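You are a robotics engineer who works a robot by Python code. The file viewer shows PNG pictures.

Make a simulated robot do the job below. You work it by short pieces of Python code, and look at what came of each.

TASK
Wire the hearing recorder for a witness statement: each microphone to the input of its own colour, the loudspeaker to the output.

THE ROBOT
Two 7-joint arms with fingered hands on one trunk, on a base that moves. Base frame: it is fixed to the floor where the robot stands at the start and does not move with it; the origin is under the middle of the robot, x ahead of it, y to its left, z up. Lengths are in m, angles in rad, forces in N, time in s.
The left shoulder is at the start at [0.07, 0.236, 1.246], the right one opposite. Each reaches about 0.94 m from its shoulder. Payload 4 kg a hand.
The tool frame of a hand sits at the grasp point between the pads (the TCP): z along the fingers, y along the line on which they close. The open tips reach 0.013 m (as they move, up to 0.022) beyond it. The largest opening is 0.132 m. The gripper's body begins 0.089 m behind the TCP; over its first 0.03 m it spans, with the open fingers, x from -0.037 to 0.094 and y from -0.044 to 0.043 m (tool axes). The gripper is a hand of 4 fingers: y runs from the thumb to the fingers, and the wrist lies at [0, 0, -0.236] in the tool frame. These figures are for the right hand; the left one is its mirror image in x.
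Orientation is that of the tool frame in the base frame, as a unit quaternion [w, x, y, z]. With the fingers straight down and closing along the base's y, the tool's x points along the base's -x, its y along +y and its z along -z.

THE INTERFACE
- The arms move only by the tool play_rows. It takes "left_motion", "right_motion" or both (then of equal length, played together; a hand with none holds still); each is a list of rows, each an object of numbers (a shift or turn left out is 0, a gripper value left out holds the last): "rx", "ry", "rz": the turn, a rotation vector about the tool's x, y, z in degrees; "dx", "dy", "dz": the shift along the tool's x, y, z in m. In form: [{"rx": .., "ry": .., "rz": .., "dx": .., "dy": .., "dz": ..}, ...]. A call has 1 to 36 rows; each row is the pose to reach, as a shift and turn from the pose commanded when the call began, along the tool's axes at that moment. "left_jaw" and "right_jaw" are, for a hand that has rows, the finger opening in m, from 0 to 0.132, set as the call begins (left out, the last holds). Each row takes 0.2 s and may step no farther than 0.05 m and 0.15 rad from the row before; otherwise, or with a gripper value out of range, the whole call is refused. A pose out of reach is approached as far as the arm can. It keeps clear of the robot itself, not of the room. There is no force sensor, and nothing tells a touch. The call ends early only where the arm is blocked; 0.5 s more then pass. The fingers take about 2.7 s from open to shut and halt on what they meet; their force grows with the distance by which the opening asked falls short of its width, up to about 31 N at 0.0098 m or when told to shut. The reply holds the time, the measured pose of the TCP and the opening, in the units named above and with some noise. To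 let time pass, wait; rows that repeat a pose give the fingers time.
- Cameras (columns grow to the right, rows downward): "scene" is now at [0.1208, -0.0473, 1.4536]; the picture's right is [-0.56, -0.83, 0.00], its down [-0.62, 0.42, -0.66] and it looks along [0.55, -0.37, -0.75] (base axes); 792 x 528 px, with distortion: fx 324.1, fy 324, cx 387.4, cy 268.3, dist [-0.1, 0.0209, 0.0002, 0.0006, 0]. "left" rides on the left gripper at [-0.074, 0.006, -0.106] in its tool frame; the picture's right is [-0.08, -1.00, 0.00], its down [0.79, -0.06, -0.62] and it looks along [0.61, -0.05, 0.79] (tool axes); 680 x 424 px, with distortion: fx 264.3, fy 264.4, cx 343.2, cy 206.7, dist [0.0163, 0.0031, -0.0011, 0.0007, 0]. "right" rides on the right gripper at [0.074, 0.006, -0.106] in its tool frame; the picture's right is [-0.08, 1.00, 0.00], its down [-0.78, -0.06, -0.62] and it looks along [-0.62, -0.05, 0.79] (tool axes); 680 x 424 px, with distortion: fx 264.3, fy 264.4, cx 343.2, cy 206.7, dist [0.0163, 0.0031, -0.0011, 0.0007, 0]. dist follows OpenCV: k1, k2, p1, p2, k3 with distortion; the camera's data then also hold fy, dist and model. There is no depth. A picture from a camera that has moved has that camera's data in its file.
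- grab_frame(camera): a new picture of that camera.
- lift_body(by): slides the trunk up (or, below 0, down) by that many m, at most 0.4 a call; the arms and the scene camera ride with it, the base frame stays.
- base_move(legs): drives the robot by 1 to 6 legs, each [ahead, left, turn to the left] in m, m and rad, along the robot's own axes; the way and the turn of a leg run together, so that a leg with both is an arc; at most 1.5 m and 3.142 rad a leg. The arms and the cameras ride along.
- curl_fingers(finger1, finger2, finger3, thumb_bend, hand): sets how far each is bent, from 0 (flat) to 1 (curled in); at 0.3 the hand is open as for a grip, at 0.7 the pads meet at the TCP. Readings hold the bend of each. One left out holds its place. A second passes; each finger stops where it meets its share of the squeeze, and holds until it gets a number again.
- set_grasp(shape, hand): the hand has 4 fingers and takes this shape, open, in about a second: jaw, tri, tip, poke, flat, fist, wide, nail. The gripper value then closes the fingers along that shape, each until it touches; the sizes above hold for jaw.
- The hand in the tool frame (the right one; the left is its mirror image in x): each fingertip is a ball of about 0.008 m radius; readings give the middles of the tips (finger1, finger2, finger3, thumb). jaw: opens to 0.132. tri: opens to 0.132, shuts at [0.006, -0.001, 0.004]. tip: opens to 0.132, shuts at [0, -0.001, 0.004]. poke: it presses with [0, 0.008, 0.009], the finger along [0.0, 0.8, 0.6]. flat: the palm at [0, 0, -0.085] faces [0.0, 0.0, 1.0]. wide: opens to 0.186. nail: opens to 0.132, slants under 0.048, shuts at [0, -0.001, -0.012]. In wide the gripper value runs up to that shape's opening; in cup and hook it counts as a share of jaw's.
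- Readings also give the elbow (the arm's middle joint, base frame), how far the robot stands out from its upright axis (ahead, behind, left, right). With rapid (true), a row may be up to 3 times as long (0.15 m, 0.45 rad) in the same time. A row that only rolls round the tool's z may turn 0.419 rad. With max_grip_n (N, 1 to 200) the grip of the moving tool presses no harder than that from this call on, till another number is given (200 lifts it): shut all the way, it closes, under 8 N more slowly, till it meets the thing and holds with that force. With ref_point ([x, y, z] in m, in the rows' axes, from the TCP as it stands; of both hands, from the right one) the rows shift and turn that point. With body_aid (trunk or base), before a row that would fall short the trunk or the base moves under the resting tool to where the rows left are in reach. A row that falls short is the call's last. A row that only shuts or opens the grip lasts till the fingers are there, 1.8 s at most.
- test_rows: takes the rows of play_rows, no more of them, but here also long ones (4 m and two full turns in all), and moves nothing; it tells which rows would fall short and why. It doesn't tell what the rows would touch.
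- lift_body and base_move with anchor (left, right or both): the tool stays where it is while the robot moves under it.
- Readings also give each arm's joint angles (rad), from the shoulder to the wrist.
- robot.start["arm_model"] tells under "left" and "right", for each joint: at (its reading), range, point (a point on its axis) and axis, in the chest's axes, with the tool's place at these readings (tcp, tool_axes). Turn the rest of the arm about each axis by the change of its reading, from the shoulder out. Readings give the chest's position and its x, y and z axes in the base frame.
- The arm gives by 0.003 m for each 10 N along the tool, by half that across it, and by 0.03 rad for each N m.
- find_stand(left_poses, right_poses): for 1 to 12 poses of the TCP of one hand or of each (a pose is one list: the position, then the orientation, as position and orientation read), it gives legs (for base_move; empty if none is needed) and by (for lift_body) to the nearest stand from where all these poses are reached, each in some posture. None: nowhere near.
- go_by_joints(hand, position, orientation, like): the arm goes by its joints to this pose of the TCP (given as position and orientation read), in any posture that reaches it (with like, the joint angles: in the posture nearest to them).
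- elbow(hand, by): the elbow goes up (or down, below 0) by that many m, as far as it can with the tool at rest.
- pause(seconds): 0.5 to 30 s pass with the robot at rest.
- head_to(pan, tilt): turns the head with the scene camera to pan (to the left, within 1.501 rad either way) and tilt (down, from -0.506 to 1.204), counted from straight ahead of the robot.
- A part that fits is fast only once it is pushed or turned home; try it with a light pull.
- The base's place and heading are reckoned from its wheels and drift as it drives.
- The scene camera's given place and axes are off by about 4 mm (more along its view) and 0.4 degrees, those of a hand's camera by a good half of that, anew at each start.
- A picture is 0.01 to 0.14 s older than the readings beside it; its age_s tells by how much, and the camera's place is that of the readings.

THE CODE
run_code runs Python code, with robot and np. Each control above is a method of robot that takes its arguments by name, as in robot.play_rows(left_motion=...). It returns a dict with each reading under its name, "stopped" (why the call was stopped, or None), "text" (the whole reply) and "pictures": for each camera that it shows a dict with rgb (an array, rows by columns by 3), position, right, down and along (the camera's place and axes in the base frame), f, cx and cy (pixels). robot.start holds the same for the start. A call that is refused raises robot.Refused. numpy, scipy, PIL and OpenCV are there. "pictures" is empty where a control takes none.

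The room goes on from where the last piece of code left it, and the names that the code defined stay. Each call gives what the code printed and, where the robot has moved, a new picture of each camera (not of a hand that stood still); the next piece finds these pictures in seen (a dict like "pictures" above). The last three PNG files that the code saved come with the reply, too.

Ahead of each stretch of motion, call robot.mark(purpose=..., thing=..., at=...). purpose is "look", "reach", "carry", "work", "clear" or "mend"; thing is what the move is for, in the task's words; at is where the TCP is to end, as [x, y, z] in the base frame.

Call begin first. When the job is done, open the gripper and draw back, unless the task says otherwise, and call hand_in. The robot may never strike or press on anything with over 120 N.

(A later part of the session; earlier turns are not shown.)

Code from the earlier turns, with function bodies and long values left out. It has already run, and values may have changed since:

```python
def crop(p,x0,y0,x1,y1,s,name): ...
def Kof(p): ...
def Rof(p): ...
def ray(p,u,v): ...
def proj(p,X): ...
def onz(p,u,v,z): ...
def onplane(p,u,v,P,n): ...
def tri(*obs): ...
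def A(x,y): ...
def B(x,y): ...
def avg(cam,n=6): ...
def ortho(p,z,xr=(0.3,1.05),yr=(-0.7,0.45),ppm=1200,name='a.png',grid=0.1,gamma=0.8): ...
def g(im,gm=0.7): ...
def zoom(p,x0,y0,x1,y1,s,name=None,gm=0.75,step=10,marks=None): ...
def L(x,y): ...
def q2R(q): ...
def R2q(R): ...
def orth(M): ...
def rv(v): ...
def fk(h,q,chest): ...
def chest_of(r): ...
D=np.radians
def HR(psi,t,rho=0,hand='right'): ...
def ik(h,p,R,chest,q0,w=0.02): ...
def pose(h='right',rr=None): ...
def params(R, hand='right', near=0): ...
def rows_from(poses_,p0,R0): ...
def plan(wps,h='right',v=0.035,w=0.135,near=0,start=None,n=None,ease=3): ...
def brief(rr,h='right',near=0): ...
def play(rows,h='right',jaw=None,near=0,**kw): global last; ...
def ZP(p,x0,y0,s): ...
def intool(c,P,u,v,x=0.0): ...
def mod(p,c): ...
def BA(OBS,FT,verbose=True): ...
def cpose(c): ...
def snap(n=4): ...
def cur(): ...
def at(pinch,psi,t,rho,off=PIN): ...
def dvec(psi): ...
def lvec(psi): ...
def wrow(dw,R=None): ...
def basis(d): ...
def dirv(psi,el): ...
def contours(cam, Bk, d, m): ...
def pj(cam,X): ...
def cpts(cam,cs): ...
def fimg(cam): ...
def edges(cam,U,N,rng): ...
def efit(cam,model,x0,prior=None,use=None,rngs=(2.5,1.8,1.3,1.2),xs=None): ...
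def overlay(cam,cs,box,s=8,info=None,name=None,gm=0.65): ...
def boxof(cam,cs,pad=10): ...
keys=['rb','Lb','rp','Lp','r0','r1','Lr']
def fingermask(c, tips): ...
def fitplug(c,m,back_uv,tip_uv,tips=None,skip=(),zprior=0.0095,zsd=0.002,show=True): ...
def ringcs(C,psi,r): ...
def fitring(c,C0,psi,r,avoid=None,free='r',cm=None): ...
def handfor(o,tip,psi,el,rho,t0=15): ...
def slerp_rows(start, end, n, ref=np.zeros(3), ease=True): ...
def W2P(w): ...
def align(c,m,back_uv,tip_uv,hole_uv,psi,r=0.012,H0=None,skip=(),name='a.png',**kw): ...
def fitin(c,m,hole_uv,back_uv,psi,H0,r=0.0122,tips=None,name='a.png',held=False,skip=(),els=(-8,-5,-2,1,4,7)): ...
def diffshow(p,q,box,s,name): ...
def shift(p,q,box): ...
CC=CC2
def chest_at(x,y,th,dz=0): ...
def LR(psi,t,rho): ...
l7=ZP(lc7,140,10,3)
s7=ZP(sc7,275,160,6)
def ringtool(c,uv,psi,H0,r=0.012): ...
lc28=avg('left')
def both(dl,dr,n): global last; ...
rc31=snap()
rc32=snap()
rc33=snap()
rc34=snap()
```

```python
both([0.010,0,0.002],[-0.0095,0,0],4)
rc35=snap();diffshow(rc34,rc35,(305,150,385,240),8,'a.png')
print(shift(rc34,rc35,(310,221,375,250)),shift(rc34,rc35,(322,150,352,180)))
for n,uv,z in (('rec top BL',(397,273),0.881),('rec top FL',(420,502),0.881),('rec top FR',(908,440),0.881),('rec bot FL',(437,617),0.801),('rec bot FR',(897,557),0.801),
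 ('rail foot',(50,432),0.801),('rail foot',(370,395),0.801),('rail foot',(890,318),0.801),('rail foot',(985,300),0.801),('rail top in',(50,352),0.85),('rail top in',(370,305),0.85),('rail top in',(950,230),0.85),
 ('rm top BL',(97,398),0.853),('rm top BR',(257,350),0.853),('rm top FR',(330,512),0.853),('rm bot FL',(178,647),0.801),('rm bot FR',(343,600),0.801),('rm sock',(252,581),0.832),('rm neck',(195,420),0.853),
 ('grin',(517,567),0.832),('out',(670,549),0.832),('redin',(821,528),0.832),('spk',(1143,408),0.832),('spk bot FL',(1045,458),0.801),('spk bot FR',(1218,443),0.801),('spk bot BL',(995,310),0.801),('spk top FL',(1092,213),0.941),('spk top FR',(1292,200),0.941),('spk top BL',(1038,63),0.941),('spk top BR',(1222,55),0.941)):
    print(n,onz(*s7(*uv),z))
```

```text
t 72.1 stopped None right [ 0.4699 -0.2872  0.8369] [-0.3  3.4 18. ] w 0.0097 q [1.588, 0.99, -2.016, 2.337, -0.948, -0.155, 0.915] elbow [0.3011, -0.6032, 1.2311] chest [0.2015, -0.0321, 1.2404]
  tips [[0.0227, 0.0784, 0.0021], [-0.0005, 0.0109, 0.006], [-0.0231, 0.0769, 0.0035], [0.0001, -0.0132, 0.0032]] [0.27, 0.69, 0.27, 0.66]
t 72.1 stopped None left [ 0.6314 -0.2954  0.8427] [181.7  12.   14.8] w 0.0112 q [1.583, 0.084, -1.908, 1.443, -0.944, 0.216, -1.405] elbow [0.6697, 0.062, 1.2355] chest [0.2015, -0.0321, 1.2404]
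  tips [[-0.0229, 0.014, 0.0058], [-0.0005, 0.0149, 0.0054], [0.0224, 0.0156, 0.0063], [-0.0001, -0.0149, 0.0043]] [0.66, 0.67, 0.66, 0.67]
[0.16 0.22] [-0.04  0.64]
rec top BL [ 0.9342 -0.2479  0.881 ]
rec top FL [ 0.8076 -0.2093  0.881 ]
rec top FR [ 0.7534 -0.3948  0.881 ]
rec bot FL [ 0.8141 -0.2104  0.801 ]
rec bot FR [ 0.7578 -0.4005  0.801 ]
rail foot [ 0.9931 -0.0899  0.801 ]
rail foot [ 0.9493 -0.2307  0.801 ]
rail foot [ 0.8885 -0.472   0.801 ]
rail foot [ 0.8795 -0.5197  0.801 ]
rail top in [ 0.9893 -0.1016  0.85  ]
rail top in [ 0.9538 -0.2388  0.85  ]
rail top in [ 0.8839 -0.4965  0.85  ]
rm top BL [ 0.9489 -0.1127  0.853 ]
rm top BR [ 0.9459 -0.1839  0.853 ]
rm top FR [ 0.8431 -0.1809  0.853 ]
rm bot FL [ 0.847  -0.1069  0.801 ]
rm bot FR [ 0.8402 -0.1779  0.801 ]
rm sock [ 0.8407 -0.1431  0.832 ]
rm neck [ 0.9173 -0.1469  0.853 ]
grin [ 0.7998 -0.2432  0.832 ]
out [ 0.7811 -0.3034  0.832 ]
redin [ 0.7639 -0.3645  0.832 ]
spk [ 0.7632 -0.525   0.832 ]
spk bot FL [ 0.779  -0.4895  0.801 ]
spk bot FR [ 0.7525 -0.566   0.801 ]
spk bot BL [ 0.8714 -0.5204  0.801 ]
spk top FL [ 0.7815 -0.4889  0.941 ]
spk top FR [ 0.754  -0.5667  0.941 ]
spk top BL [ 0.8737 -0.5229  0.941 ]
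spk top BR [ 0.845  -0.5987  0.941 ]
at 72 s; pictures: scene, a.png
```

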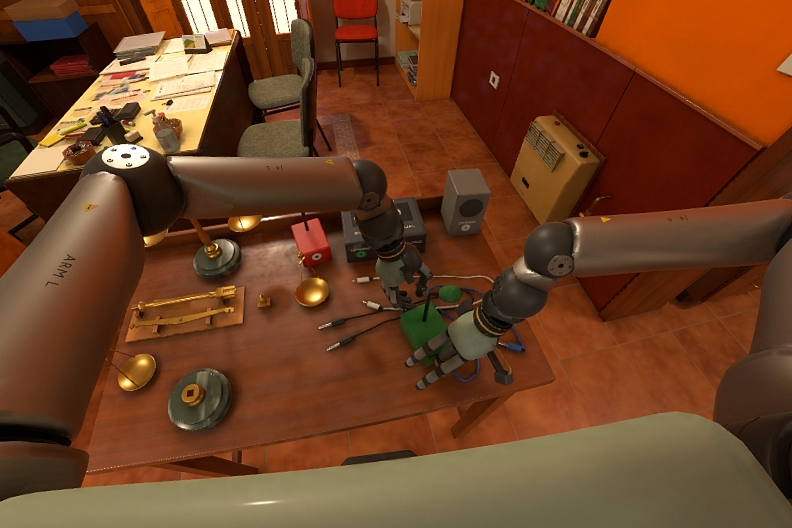

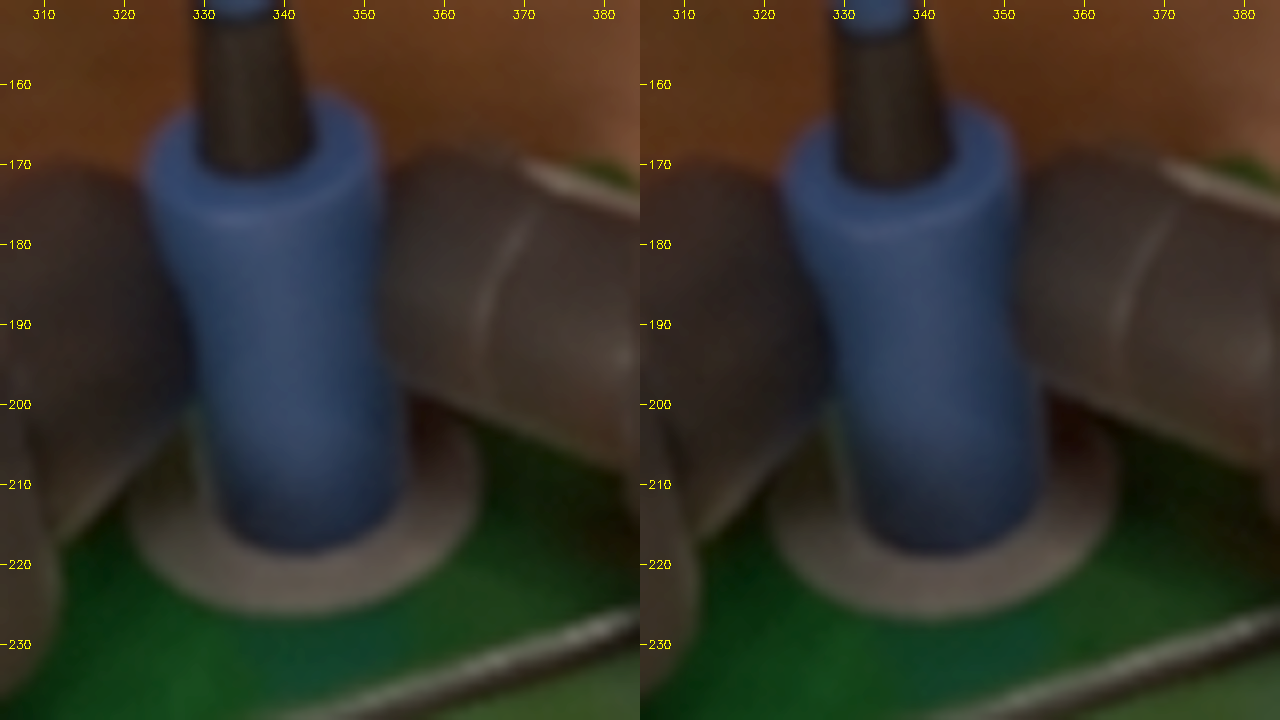

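```python
zoom(lc28,0,10,210,150,6,'a.png')
Wf_back=onz(*l7(600,134),0.809);Wf_front=onz(*l7(524,132),0.809);Wf_tip=onz(*l7(490,131),0.809)
d=Wf_tip-onz(*l7(622,136),0.809);psiW=np.degrees(np.arctan2(d[1],d[0]));print(Wf_back,Wf_front,Wf_tip,psiW,np.linalg.norm(onz(*l7(560,112),0.809)-onz(*l7(560,155),0.809)))
robot.mark(purpose='clear',thing='plug in the green microphone',at=[0.44,-0.31,0.90])
RR=pose()[1];RL=pose('left')[1]
last=robot.play_rows(right_motion=[wrow([0.001,0,0],RR),wrow([0.001,0,0],RR),wrow([0.0,-0.001,0.004],RR)],left_motion=[wrow([0.003,0,0.002],RL),wrow([0.007,0.002,0.01],RL),wrow([0.012,0.006,0.03],RL)],right_jaw=0.026)
brief(last);brief(last,'left',180)
Pw=Wf_back+0.010*dvec(psiW)
hov=at(Pw+lvec(psiW)*0.012-dvec(psiW)*0.02+[0,0,0.055],psiW,20,-2)
rowsR,psR=plan([[0.45,-0.305,0.875,5,6,16],[0.44,-0.37,0.92,55,10,6],[0.56,-0.40,0.935,80,15,0],[0.68,-0.32,0.915,76,18,0],hov],v=0.034)
rowsL,psL=plan([[0.665,-0.255,0.97,190,10,10],[0.68,-0.10,1.04,220,8,0],[0.70,0.02,1.05,255,8,0]],h='left',near=180,v=0.036)
print(len(rowsR),len(rowsL));rowsL+= [rowsL[-1]]*(len(rowsR)-len(rowsL))
print(robot.test_rows(right_motion=rowsR,left_motion=rowsL)['text'])
```

```text
[ 0.7398 -0.2373  0.809 ] [ 0.7479 -0.2087  0.809 ] [ 0.7516 -0.196   0.809 ] 73.55873337342308 0.014559549943478934
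t 73.8 stopped None right [ 0.4691 -0.2862  0.8407] [-0.3  3.4 18. ] w 0.0271 q [1.595, 0.995, -2.011, 2.344, -0.956, -0.147, 0.92] elbow [0.2985, -0.6036, 1.2306] chest [0.2013, -0.0319, 1.2404]
  tips [[0.0231, 0.0997, -0.0084], [0.0, 0.0209, 0.0054], [-0.0228, 0.1019, -0.0106], [-0.0001, -0.0226, 0.0043]] [0.04, 0.62, 0.02, 0.62]
t 73.8 stopped None left [ 0.6438 -0.2903  0.8714] [181.7  12.   14.8] w 0.0112 q [1.632, 0.115, -1.885, 1.459, -0.977, 0.26, -1.41] elbow [0.6771, 0.0667, 1.251] chest [0.2013, -0.0319, 1.2404]
  tips [[-0.0229, 0.014, 0.0058], [-0.0005, 0.0149, 0.0054], [0.0224, 0.0156, 0.0063], [-0.0001, -0.0149, 0.0043]] [0.66, 0.67, 0.66, 0.67]
23 16
every row is in reach
left fingertips at the last pose, as now bent (base frame): [[0.692, 0.046, 1.041], [0.686, 0.024, 1.045], [0.679, 0.002, 1.047], [0.714, 0.017, 1.046]]
right fingertips at the last pose, as now bent (base frame): [[0.621, -0.242, 0.866], [0.704, -0.239, 0.864], [0.631, -0.2, 0.883], [0.746, -0.251, 0.866]]
at 74 s; pictures: scene, right, left, a.png
```

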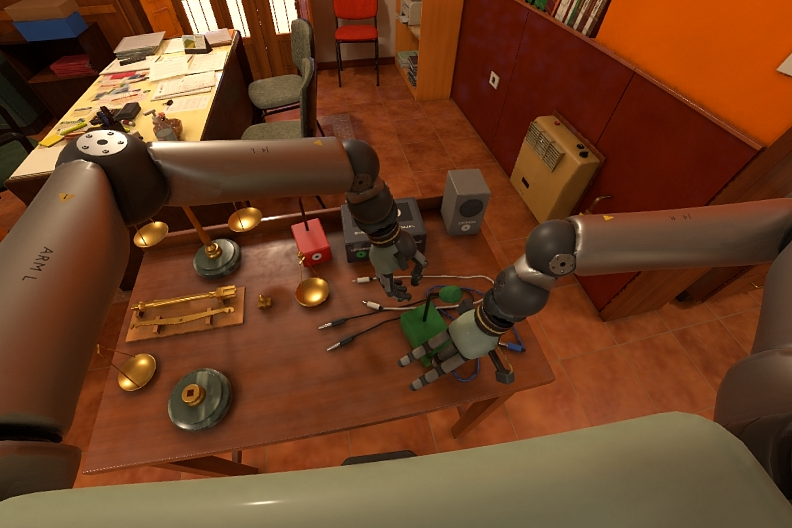

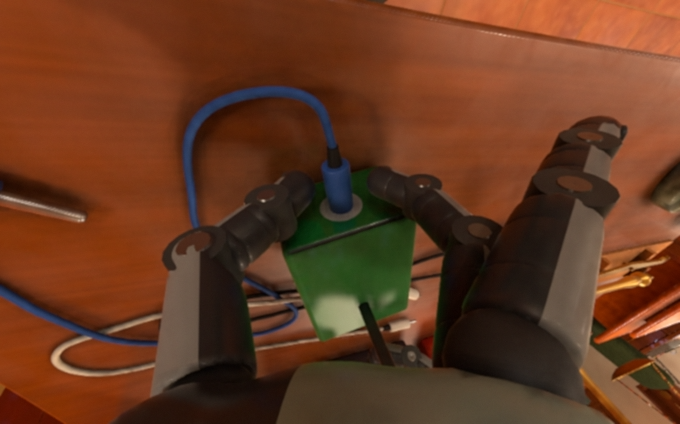

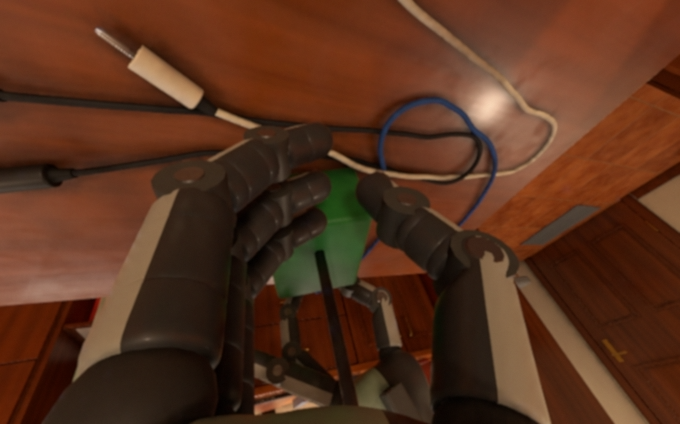

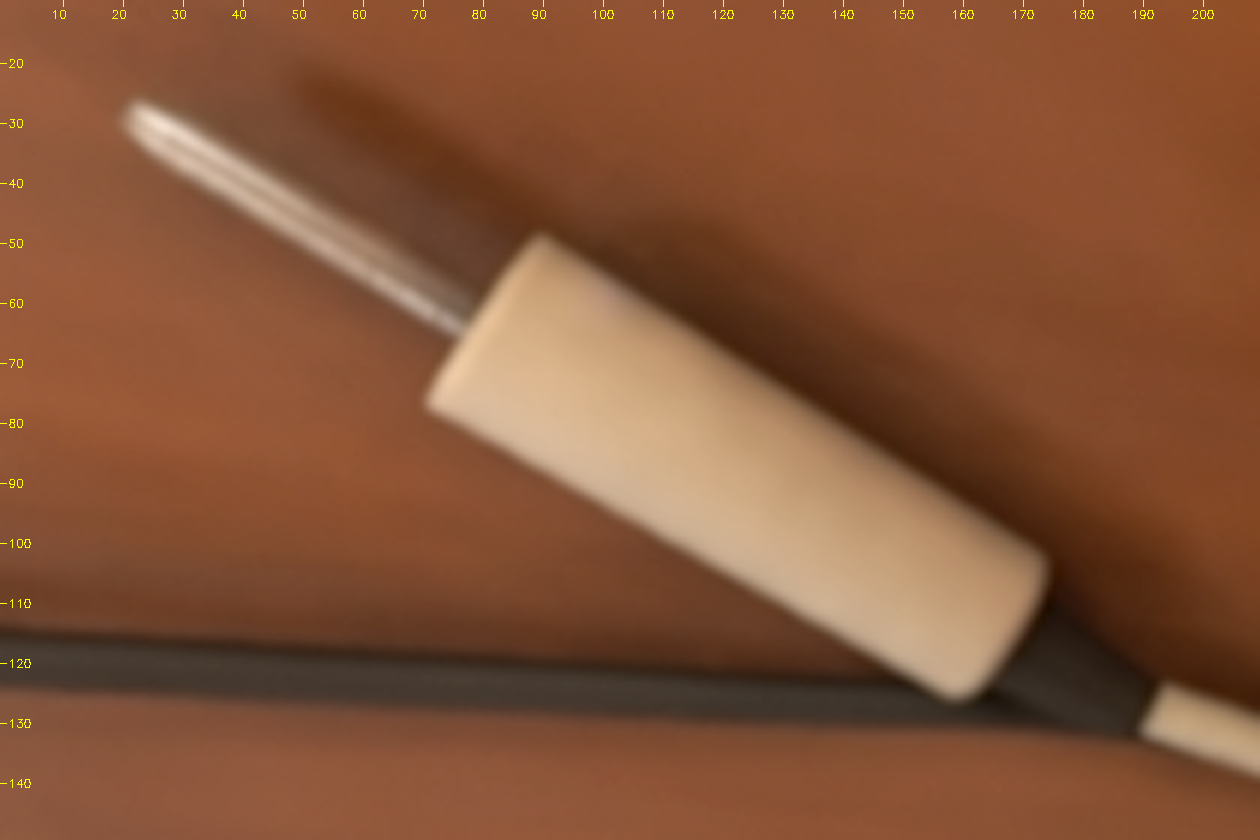

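```python
def seg(a,b,r,n): return [(np.array(a)+(np.array(b)-np.array(a))*s,r) for s in np.linspace(0,1,n)]
def handspheres(w=0.024,spare=(0.103,-0.012),hand='right'):
    e=(w-0.024)/2;H={}
    tD=np.array([0,-0.033-e*0.75,-0.016]);tP=np.array([0,-0.047-e*0.35,-0.045])
    H['thumb']=seg([0,-0.022-e,0.004],tD,0.0092,3)+seg(tD-[.004,0,0],tD+[.004,0,0],0.011,2)+seg(tD,tP,0.0105,3)+seg(tP-[.004,0,0],tP+[.004,0,0],0.012,2)+seg(tP,[0,-0.03,-0.088],0.012,4)
    def fing(x): return seg([x,0.019+e,0.005],[x,0.033+e*0.75,-0.01],0.0085,3)+seg([x,0.033+e*0.75,-0.01],[x,0.045+e*0.35,-0.04],0.0098,4)+seg([x,0.045+e*0.35,-0.04],[x,0.03,-0.088],0.0105,4)
    H['finger']=fing(0)
    H['spare']=sum([(seg([x,0.03,-0.088],[x,spare[0],spare[1]],0.0095,9) if spare else fing(x)) for x in (-0.023,0.023)],[])
    H['body']=[(np.array([0,0,-0.125]),0.043),(np.array([0,0.012,-0.105]),0.034),(np.array([0,-0.012,-0.105]),0.032)]+seg([0,0,-0.17],[0,0,-0.3],0.04,5)
    sg=1 if hand=='right' else -1
    H['camera']=seg([sg*0.04,0.006,-0.125],[sg*0.07,0.006,-0.118],0.012,3)+[(np.array([sg*0.08,0.006,-0.114]),0.02)]
    return H
def boxd(P,front,psi,depth,width,top):
    q=P-np.array([front[0],front[1],0.801]);a=np.c_[q@dvec(psi)-depth/2,q@lvec(psi),q[:,2]-(top-0.801)/2]
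    a=np.abs(a)-[depth/2,width/2,(top-0.801)/2];return np.linalg.norm(np.maximum(a,0),axis=1)+np.minimum(a.max(1),0)
def capd(P,a,b,r):
    a=np.array(a);b=np.array(b);t=np.clip((P-a)@(b-a)/((b-a)@(b-a)),0,1);return np.linalg.norm(P-a-t[:,None]*(b-a),axis=1)-r
OB={'table':lambda P:P[:,2]-0.801,
'gmic':lambda P:boxd(P,(0.488,-0.286),1.5,0.108,0.072,0.854),
'gneck':lambda P:np.minimum(np.minimum(capd(P,[0.563,-0.285,0.85],[0.563,-0.285,0.955],0.004),capd(P,[0.563,-0.285,0.955],[0.53,-0.286,1.0],0.004)),capd(P,[0.527,-0.286,1.003],[0.508,-0.286,1.03],0.016)),
'rmic':lambda P:boxd(P,(0.841,-0.143),-3,0.107,0.072,0.854),
'rneck':lambda P:np.minimum(np.minimum(capd(P,[0.917,-0.147,0.85],[0.917,-0.147,0.955],0.004),capd(P,[0.917,-0.147,0.955],[0.884,-0.145,1.0],0.004)),capd(P,[0.881,-0.145,1.003],[0.862,-0.144,1.03],0.016)),
'rec':lambda P:boxd(P,(0.7815,-0.3035),-16.4,0.132,0.196,0.882),
'spk':lambda P:boxd(P,(0.765,-0.527),-19,0.097,0.083,0.942),
'pan':lambda P:np.min([capd(P,[0.786,-0.131,0.82],[0.7665,-0.108,0.93],0.002),capd(P,[0.738,-0.075,0.82],[0.756,-0.095,0.93],0.002),capd(P,[0.7616,-0.1007,0.93],[0.7616,-0.1007,0.95],0.009),
   np.linalg.norm(np.c_[np.maximum(np.hypot(P[:,0]-0.762,P[:,1]+0.103)-0.04,0),np.maximum(P[:,2]-0.822,0)],axis=1)],0),
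}
def check(ps,hand='right',w=0.024,spare=(0.103,-0.012),lim=0.02,arm=True,q0=None):
    H=handspheres(w,spare,hand);res={}
    q=np.array(last[hand+'_joint angles']) if q0 is None else q0;ch=chest_of(last)
    for i,(p,R) in enumerate(ps):
        parts={k:(p+np.array([a for a,r in v])@R.T,np.array([r for a,r in v])) for k,v in H.items()}
        if arm and (i%2==0 or i==len(ps)-1):
            q,e,er,pts=ik(hand,p,R,ch,q);parts['forearm']=(np.linspace(pts[3],pts[4],8),np.full(8,0.05))
        for k,(P,r) in parts.items():
            for on,f in OB.items():
                dmin=float((f(P)-r).min())
                if dmin<res.get((k,on),(9,))[0]: res[(k,on)]=(dmin,i)
    print('  near:',[(k,o,round(v[0]*1000,1),v[1]) for (k,o),v in sorted(res.items(),key=lambda kv:kv[1][0]) if v[0]<lim])
    return min(v[0] for v in res.values())
m1=check(psR,w=0.026,lim=0.03);m2=check(psL,'left',w=0.012,spare=None,lim=0.03)
print('min hand distance',min(np.linalg.norm(psR[i][0]-psL[min(i,len(psL)-1)][0]) for i in range(len(psR))))
if m1>0.002 and m2>0.005:
    robot.mark(purpose='reach',thing='plug of the white lead',at=[float(x) for x in Pw])
    last=robot.play_rows(right_motion=rowsR,left_motion=rowsL);brief(last,near=70);brief(last,'left',250)
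    rc36=snap();zoom(rc36,220,60,470,260,5,'a.png',step=20)
```

```text
near: [('spare', 'gneck', -1.8, 17), ('thumb', 'gmic', 9.9, 0), ('finger', 'gmic', 13.6, 0), ('spare', 'gmic', 17.5, 22), ('body', 'gneck', 23.8, 0), ('thumb', 'table', 26.3, 0), ('thumb', 'rec', 26.7, 22)]
  near: [('spare', 'gmic', 25.6, 0)]
min hand distance 0.18319775246021594
at 74 s; pictures: none, as the robot has not moved
```

```python
rowsR,psR=plan([[0.45,-0.305,0.875,5,6,16],[0.445,-0.375,0.92,55,10,6],[0.58,-0.41,0.935,84,15,0],[0.705,-0.35,0.925,80,18,0],hov],v=0.035)
rowsL,psL=plan([[0.665,-0.255,0.97,190,10,10],[0.68,-0.10,1.04,220,8,0],[0.70,0.02,1.05,255,8,0]],h='left',near=180,v=0.036)
rowsL+= [rowsL[-1]]*(len(rowsR)-len(rowsL))
m1=check(psR,w=0.026,lim=0.03)
t=robot.test_rows(right_motion=rowsR,left_motion=rowsL)['text'].split('\n')[0];print(t)
if m1>0.008 and t.startswith('every'):
    robot.mark(purpose='reach',thing='plug of the white lead',at=[float(x) for x in Pw])
    last=robot.play_rows(right_motion=rowsR,left_motion=rowsL);brief(last,near=70);brief(last,'left',250)
    rc36=snap();zoom(rc36,220,60,470,260,5,'a.png',step=20)
```

```text
near: [('thumb', 'gmic', 10.1, 0), ('finger', 'gmic', 13.7, 0), ('spare', 'gmic', 17.5, 23), ('body', 'gneck', 23.9, 0), ('thumb', 'rec', 25.7, 21), ('thumb', 'table', 26.4, 0)]
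every row is in reach
t 79.9 stopped None right [ 0.7229 -0.2483  0.8697] [73.8 19.8 -2.1] w 0.0271 q [1.599, 0.466, -1.848, 1.567, -0.983, 0.159, -0.494] elbow [0.4497, -0.5005, 1.2415] chest [0.2021, -0.0288, 1.2395]
  tips [[0.0235, 0.0965, -0.0075], [0.0, 0.0209, 0.0054], [-0.0228, 0.1019, -0.0106], [-0.0001, -0.0226, 0.0043]] [0.06, 0.62, 0.02, 0.62]
t 79.9 stopped None left [0.699  0.0198 1.05  ] [254.8   8.3   0. ] w 0.0113 q [2.262, 0.859, -2.047, 2.117, -1.251, 0.442, -0.255] elbow [0.611, 0.3368, 1.3883] chest [0.2021, -0.0288, 1.2395]
  tips [[-0.0229, 0.014, 0.0058], [-0.0005, 0.0149, 0.0054], [0.0224, 0.0156, 0.0063], [-0.0001, -0.0149, 0.0043]] [0.66, 0.67, 0.66, 0.67]
at 80 s; pictures: scene, right, left, a.png
```

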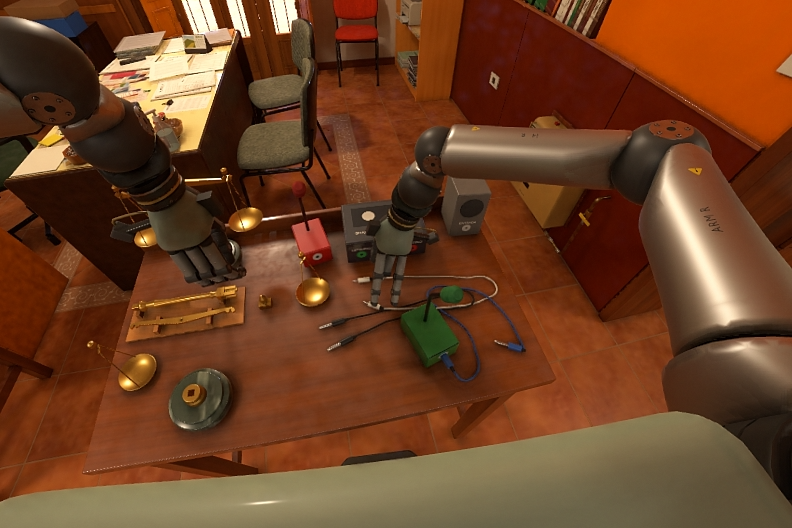

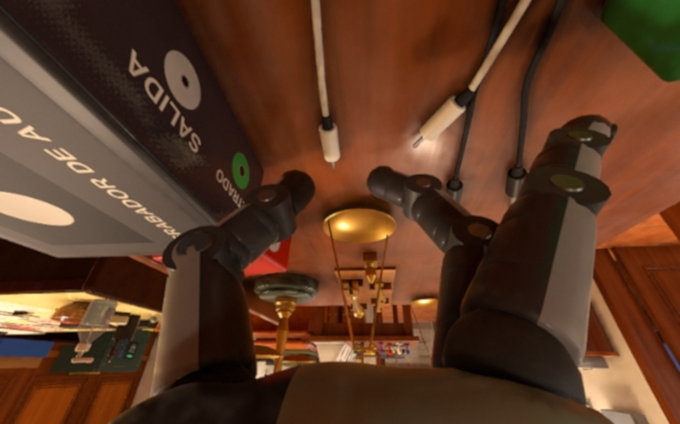

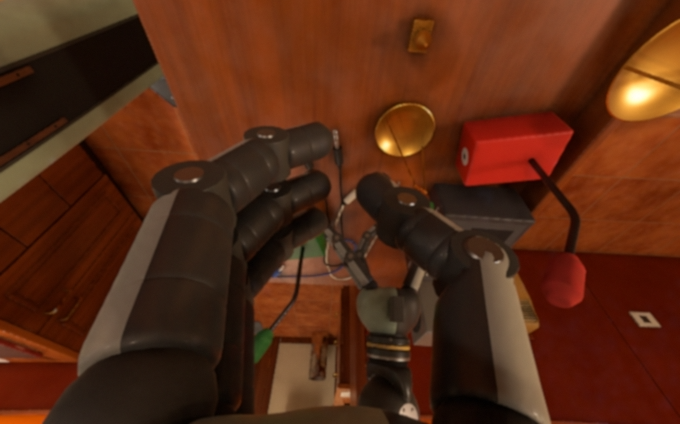

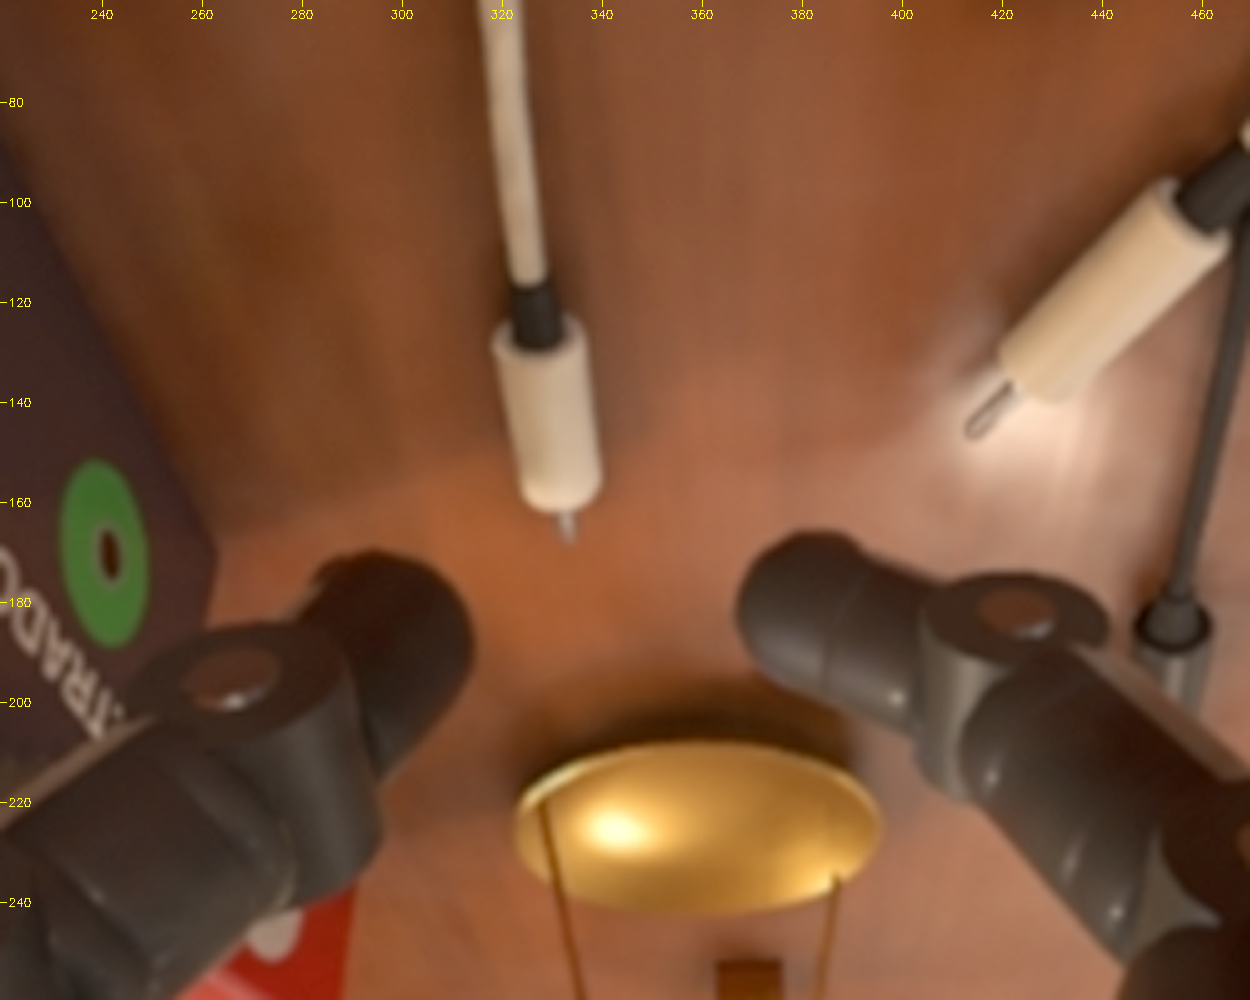

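```python
MINI=dict(rb=0.006,Lb=0.028,rp=0.00175,Lp=0.015,r0=0.0035,r1=0.0028,Lr=0.010)
def fittable(c,m,back_uv,tip_uv,z=0.8068,free=False,cm=None,skip=(),name='a.png',s=8):
    cm=cm or mod(c,CC);Bk=onz(cm,*back_uv,z);T=onz(cm,*tip_uv,z);ps_=np.degrees(np.arctan2(*(T-Bk)[1::-1]))
    j0=np.array([m[k] for k in keys])
    use=lambda U,nm:~np.isin(nm,skip)
    if free:
        model=lambda y:contours(cm,np.r_[y[:2],z],dirv(y[2],0),dict(zip(keys,y[3:])))
        x,info=efit(cm,model,np.r_[Bk[:2],ps_,j0],prior=lambda y:(y[3:]-j0)/0.001,use=use);print('dims',x[3:]*1000)
    else:
        model=lambda y:contours(cm,np.r_[y[:2],z],dirv(y[2],0),m)
        x,info=efit(cm,model,np.r_[Bk[:2],ps_],use=use)
    im=overlay(cm,model(x),boxof(cm,model(x)),s,info,name);print('back',x[:2],'heading %.1f'%x[2])
    return np.r_[x[:2],z],x[2]
Wb,psiW=fittable(rc36,MINI,(327.3,126.5),(333.2,166),z=0.8062,free=True,s=12)
Wn,psiN=fittable(rc36,MINI,(460,101.5),(414.5,146),z=0.8062,free=True,name='b.png')
fittable(lc28,MINI,(166,114),(24,30),z=0.8062,free=True,cm=lc28,name='c.png',s=5)
c36=mod(rc36,CC)
for uv in ((263,171),(221,90),(178,5)):
    q=onz(c36,*uv,0.8005);print(q,'lateral',(q-Wb)@lvec(psiW),'along',(q-Wb)@dvec(psiW))
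for nm_,uv in (('green',(240.5,170)),('out',(182,80))):
    C0=onz(c36,*uv,0.831);C,ri=fitring(rc36,C0,-16.4,0.012);print(nm_,C0,C,ri['sd']*1000)
```

```text
dims [ 6.0152 27.7515  0.9822 13.5393  3.4447  3.2287 10.0146]
back [ 0.7354 -0.2365] heading 73.3
dims [ 5.9549 28.4497  1.6968 13.8679  4.0594  2.5117  9.9551]
back [ 0.6533 -0.227 ] heading 42.6
dims [ 6.1704 28.5459  1.3893 13.6434  4.4428  2.6894  9.9799]
back [ 0.6591 -0.2225] heading 43.1
[ 0.8082 -0.2068  0.8005] lateral -0.06121714363895899 along 0.04935394181005507
[ 0.7867 -0.2798  0.8005] lateral -0.06166700399442128 along -0.026715781862599566
[ 0.774  -0.3209  0.8005] lateral -0.061303058206723146 along -0.06968060013619165
green [ 0.7948 -0.2424  0.831 ] [ 0.7915 -0.245   0.8343] [0.4207 0.3811 0.4207]
out [ 0.7776 -0.304   0.831 ] [ 0.775  -0.3043  0.8335] [0.2063 0.0905 0.241 ]
at 80 s; pictures: a.png, b.png, c.png
```

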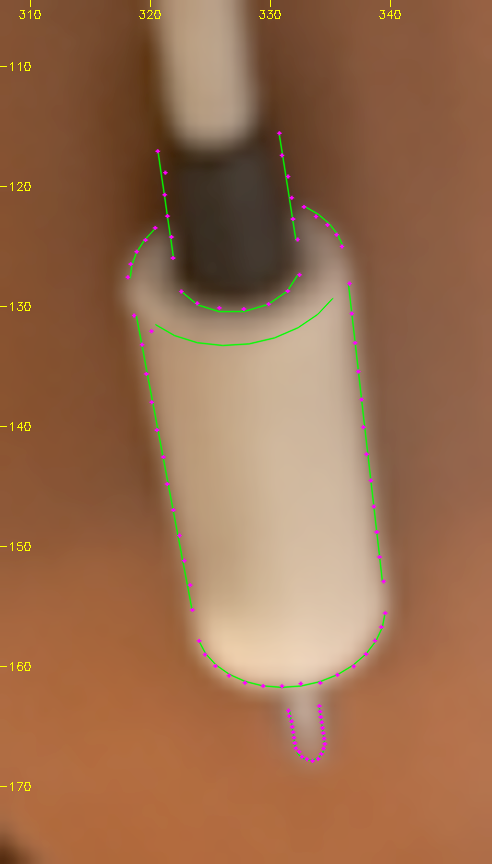

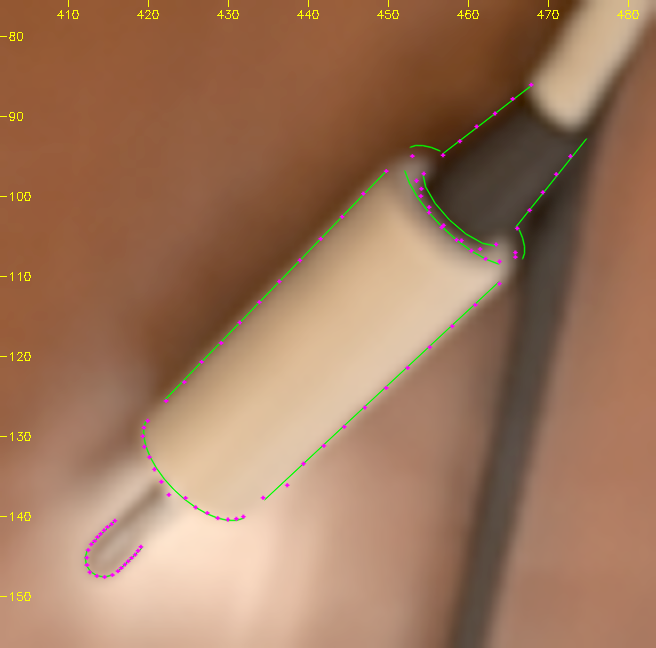

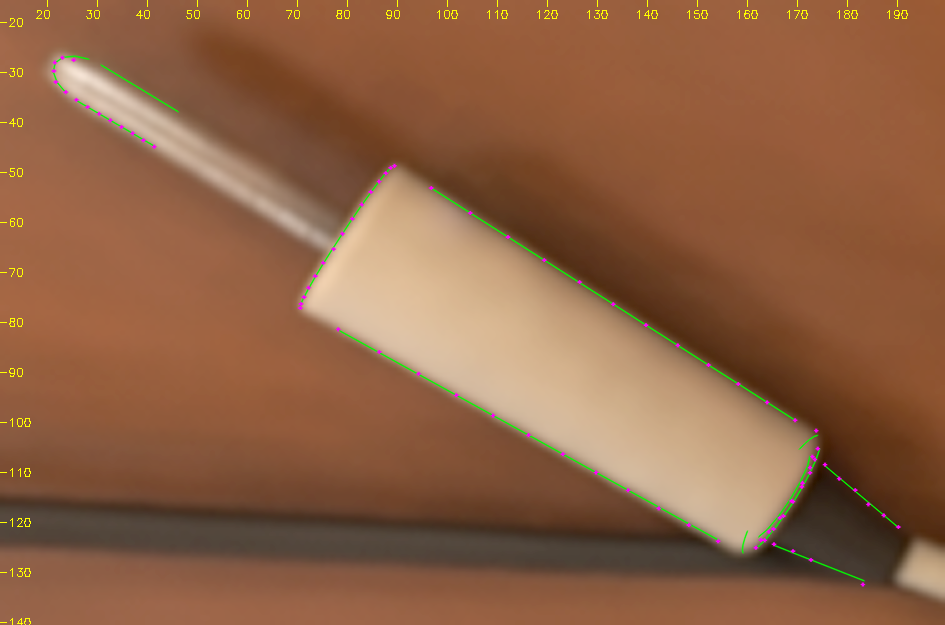

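```python
MINI=dict(rb=0.006,Lb=0.028,rp=0.00175,Lp=0.014,r0=0.0037,r1=0.0028,Lr=0.010)
def blend(c):
    # mean of the camera's and the arm's idea of the tool position
    return (c['tool'][0]+pose()[0])/2,c['tool'][1]
def pickrows(c,Bk,psi,t,rho=0,s=0.009,side=0.0,zt=None,v=0.012,near=None,back=0.004):
    P=Bk+s*dvec(psi)+side*lvec(psi)
    w1=at(P,psi,t,rho);zt=zt or 0.8088+0.005*np.cos(D(t))
    w1[2]=zt+(c['tool'][0][2]-pose()[0][2])
    w0=list(w1);w0[2]+=0.022;w0[0]-=back*dvec(psi)[0];w0[1]-=back*dvec(psi)[1]
    return plan([w0,w1],near=psi,v=v,start=c['tool']),w1
(rows,ps),w1=pickrows(rc36,Wb,psiW,20,0,side=0.002);print(len(rows),np.round(w1,4),rc36['tool'][0],pose()[0]);check(ps,w=0.021,lim=0.012)
play(rows,jaw=0.021,near=70)
rc37=snap();print(rc37['tool'][0]);zoom(rc37,220,110,470,260,5,'a.png',step=20)
```

```text
9 [ 0.7336 -0.2283  0.8128 73.2839 20.      0.    ] [ 0.7201 -0.2481  0.869 ] [ 0.7229 -0.2483  0.8697]
  near: [('finger', 'table', -1.4, 8), ('thumb', 'table', -1.1, 8), ('spare', 'table', 5.8, 8), ('thumb', 'rec', 8.6, 6)]
t 82.3 stopped None right [ 0.7363 -0.2265  0.8151] [73.3 20.  -0.4] w 0.0204 q [1.52, 0.351, -1.913, 1.407, -0.901, 0.182, -0.517] elbow [0.4759, -0.4729, 1.2125] chest [0.2016, -0.0284, 1.2399]
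  tips [[0.0229, 0.1027, -0.0131], [0.0, 0.0181, 0.0047], [-0.0236, 0.1016, -0.0121], [0.0005, -0.019, 0.0028]] [0.0, 0.64, 0.01, 0.64]
  > right joints allow a turn about the tool's z of: [3.84, -2.793]
[ 0.7352 -0.227   0.8142]
at 82 s; pictures: scene, right, a.png
```

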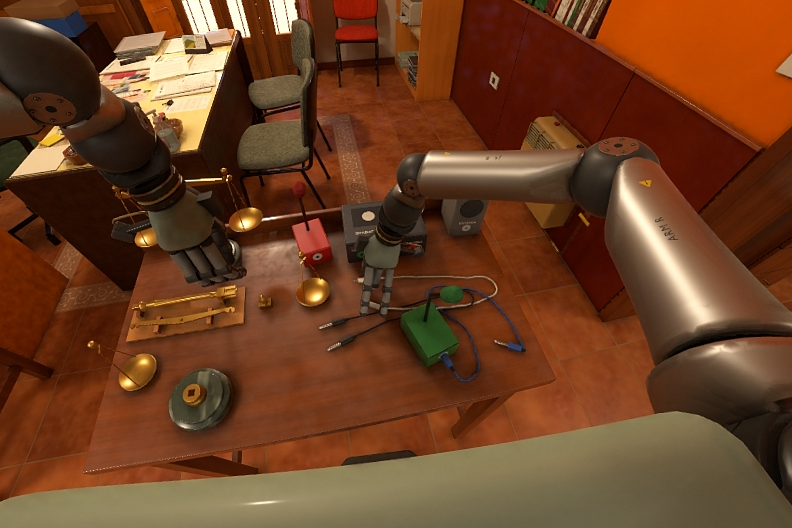

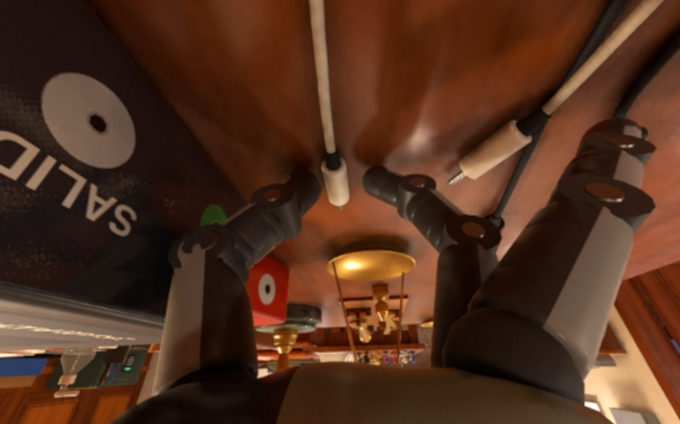

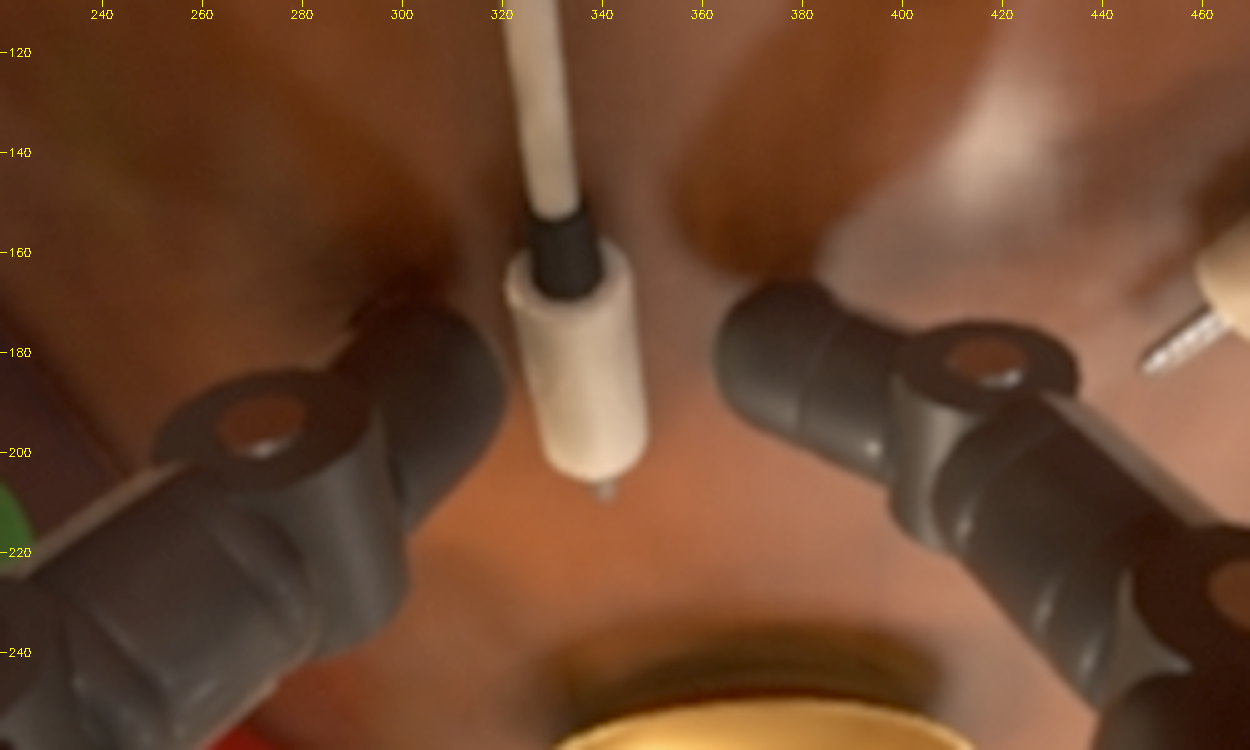

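```python
play([wrow([0,0,0.0008])]*3,near=70,jaw=0.0,max_grip_n=5)
rc38=snap()
robot.mark(purpose='carry',thing='plug of the white lead to the loudspeaker',at=[0.735,-0.515,0.84])
b_=-dvec(psiW)
play([wrow([0,0,0.003]),wrow(np.array([0,0,0.008])+b_*0.001+lvec(psiW)*0.001),wrow(np.array([0,0,0.016])+b_*0.004+lvec(psiW)*0.004)],near=70)
rc39=snap();diffshow(rc38,rc39,(290,130,400,240),6,'a.png')
```

```text
t 83.4 stopped None right [ 0.7378 -0.2257  0.8153] [73.2 20.  -0.5] w 0.0046 q [1.52, 0.351, -1.913, 1.407, -0.901, 0.18, -0.517] elbow [0.4737, -0.4689, 1.2119] chest [0.2019, -0.0284, 1.2399]
  tips [[0.0233, 0.1013, -0.0126], [0.0001, 0.0092, 0.005], [-0.0236, 0.1016, -0.0121], [-0.0002, -0.0144, 0.0037]] [0.01, 0.69, 0.01, 0.68]
  > right joints allow a turn about the tool's z of: [3.84, -2.793]
t 84.5 stopped None right [ 0.733  -0.2286  0.8296] [73.1 19.9 -0.2] w 0.0049 q [1.543, 0.374, -1.899, 1.447, -0.925, 0.183, -0.499] elbow [0.472, -0.4765, 1.2213] chest [0.2021, -0.0287, 1.2399]
  tips [[0.0224, 0.0903, -0.0029], [0.0006, 0.0094, 0.0044], [-0.0227, 0.0942, -0.005], [-0.0002, -0.0144, 0.0037]] [0.13, 0.69, 0.1, 0.68]
  > right joints allow a turn about the tool's z of: [3.84, -2.793]
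at 84 s; pictures: scene, right, a.png
```

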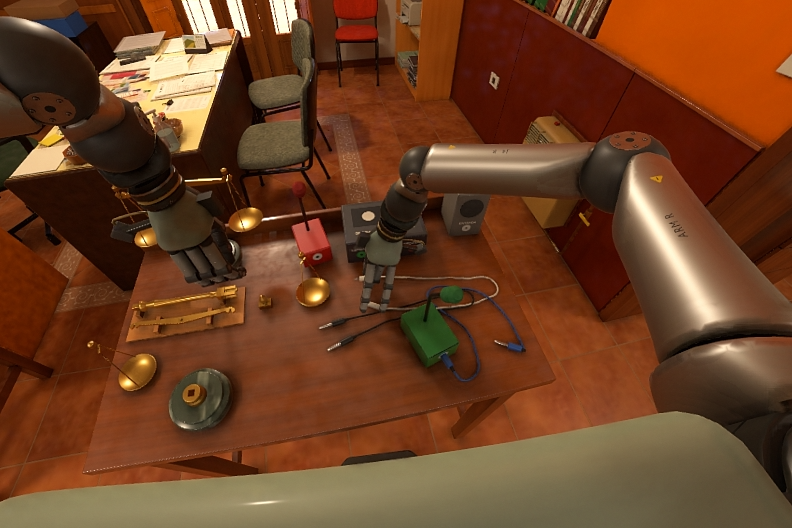

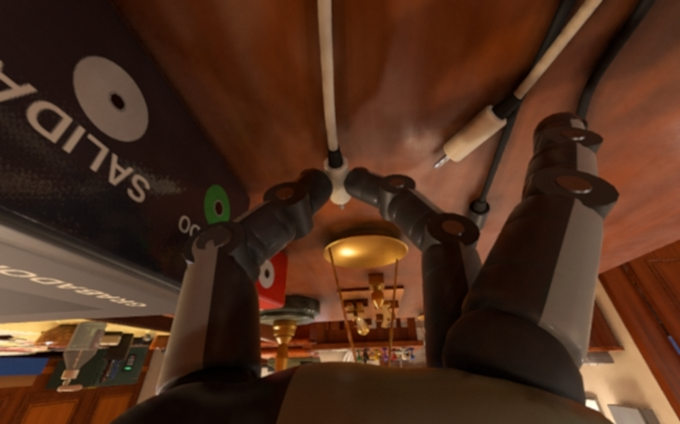

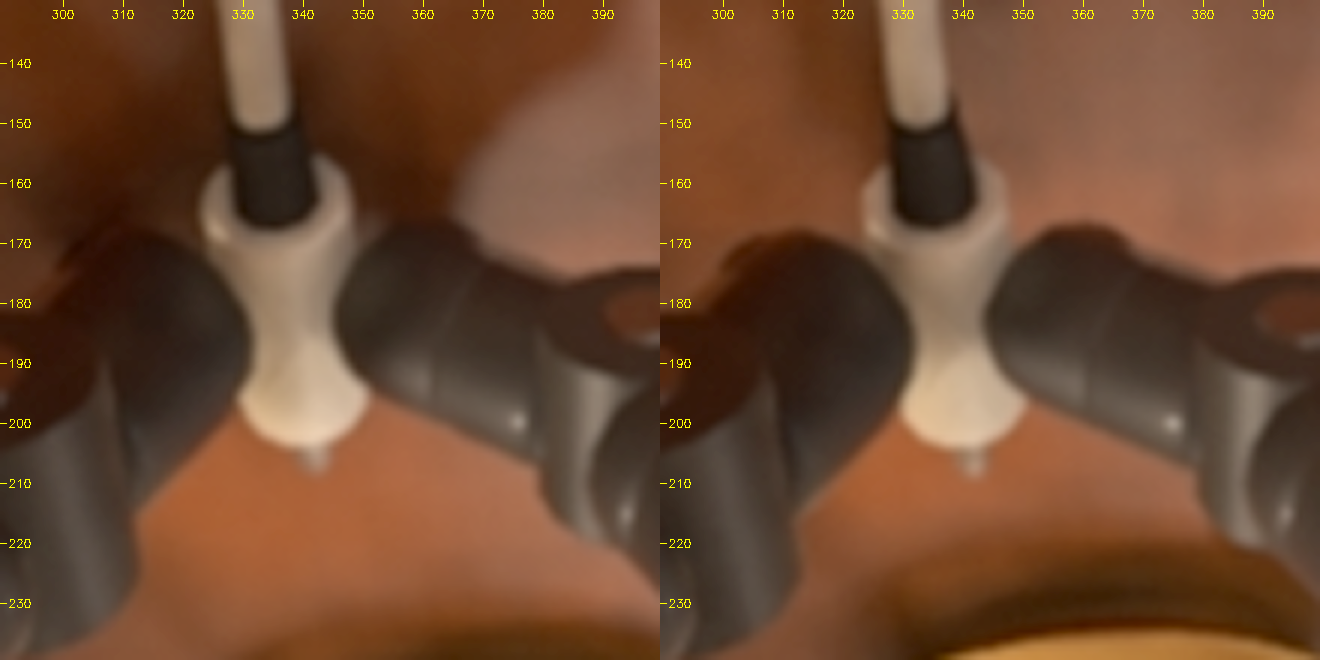

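```python
SPK=np.array([0.761,-0.526,0.832])
end=at(SPK-dvec(-19)*0.058+[0,0,0.012],-19,20,22)
rows,ps=plan([[0.722,-0.255,0.858,55,20,2],[0.695,-0.35,0.872,5,20,12],[0.675,-0.46,0.862,-19,20,20],end],near=70,v=0.026,w=0.11)
m1=check(ps,w=0.01,spare=(0.094,-0.005),lim=0.03);t=robot.test_rows(right_motion=rows)['text'].split('\n')[0];print(len(rows),t)
if m1>0.006 and t.startswith('every'):
    play(rows)
    rc40=snap();zoom(rc40,280,130,410,280,8,'a.png')
```

```text
near: [('thumb', 'rec', 11.9, 0), ('finger', 'table', 18.3, 0), ('thumb', 'table', 18.5, 0), ('spare', 'table', 18.8, 0), ('spare', 'rec', 24.4, 19)]
22 every row is in reach
t 90.1 stopped None right [ 0.7045 -0.5081  0.8484] [-18.9  20.   22. ] w 0.006 q [1.353, 1.011, -1.634, 1.552, -0.826, 0.031, 0.578] elbow [0.2911, -0.6028, 1.1975] chest [0.202, -0.0296, 1.2439]
  tips [[0.0224, 0.0903, -0.0029], [0.0006, 0.0094, 0.0044], [-0.0231, 0.0907, -0.0037], [-0.0004, -0.0136, 0.0034]] [0.12, 0.69, 0.14, 0.67]
  > right joints allow a turn about the tool's z of: [2.618, -3.84]
at 90 s; pictures: scene, right, a.png
```

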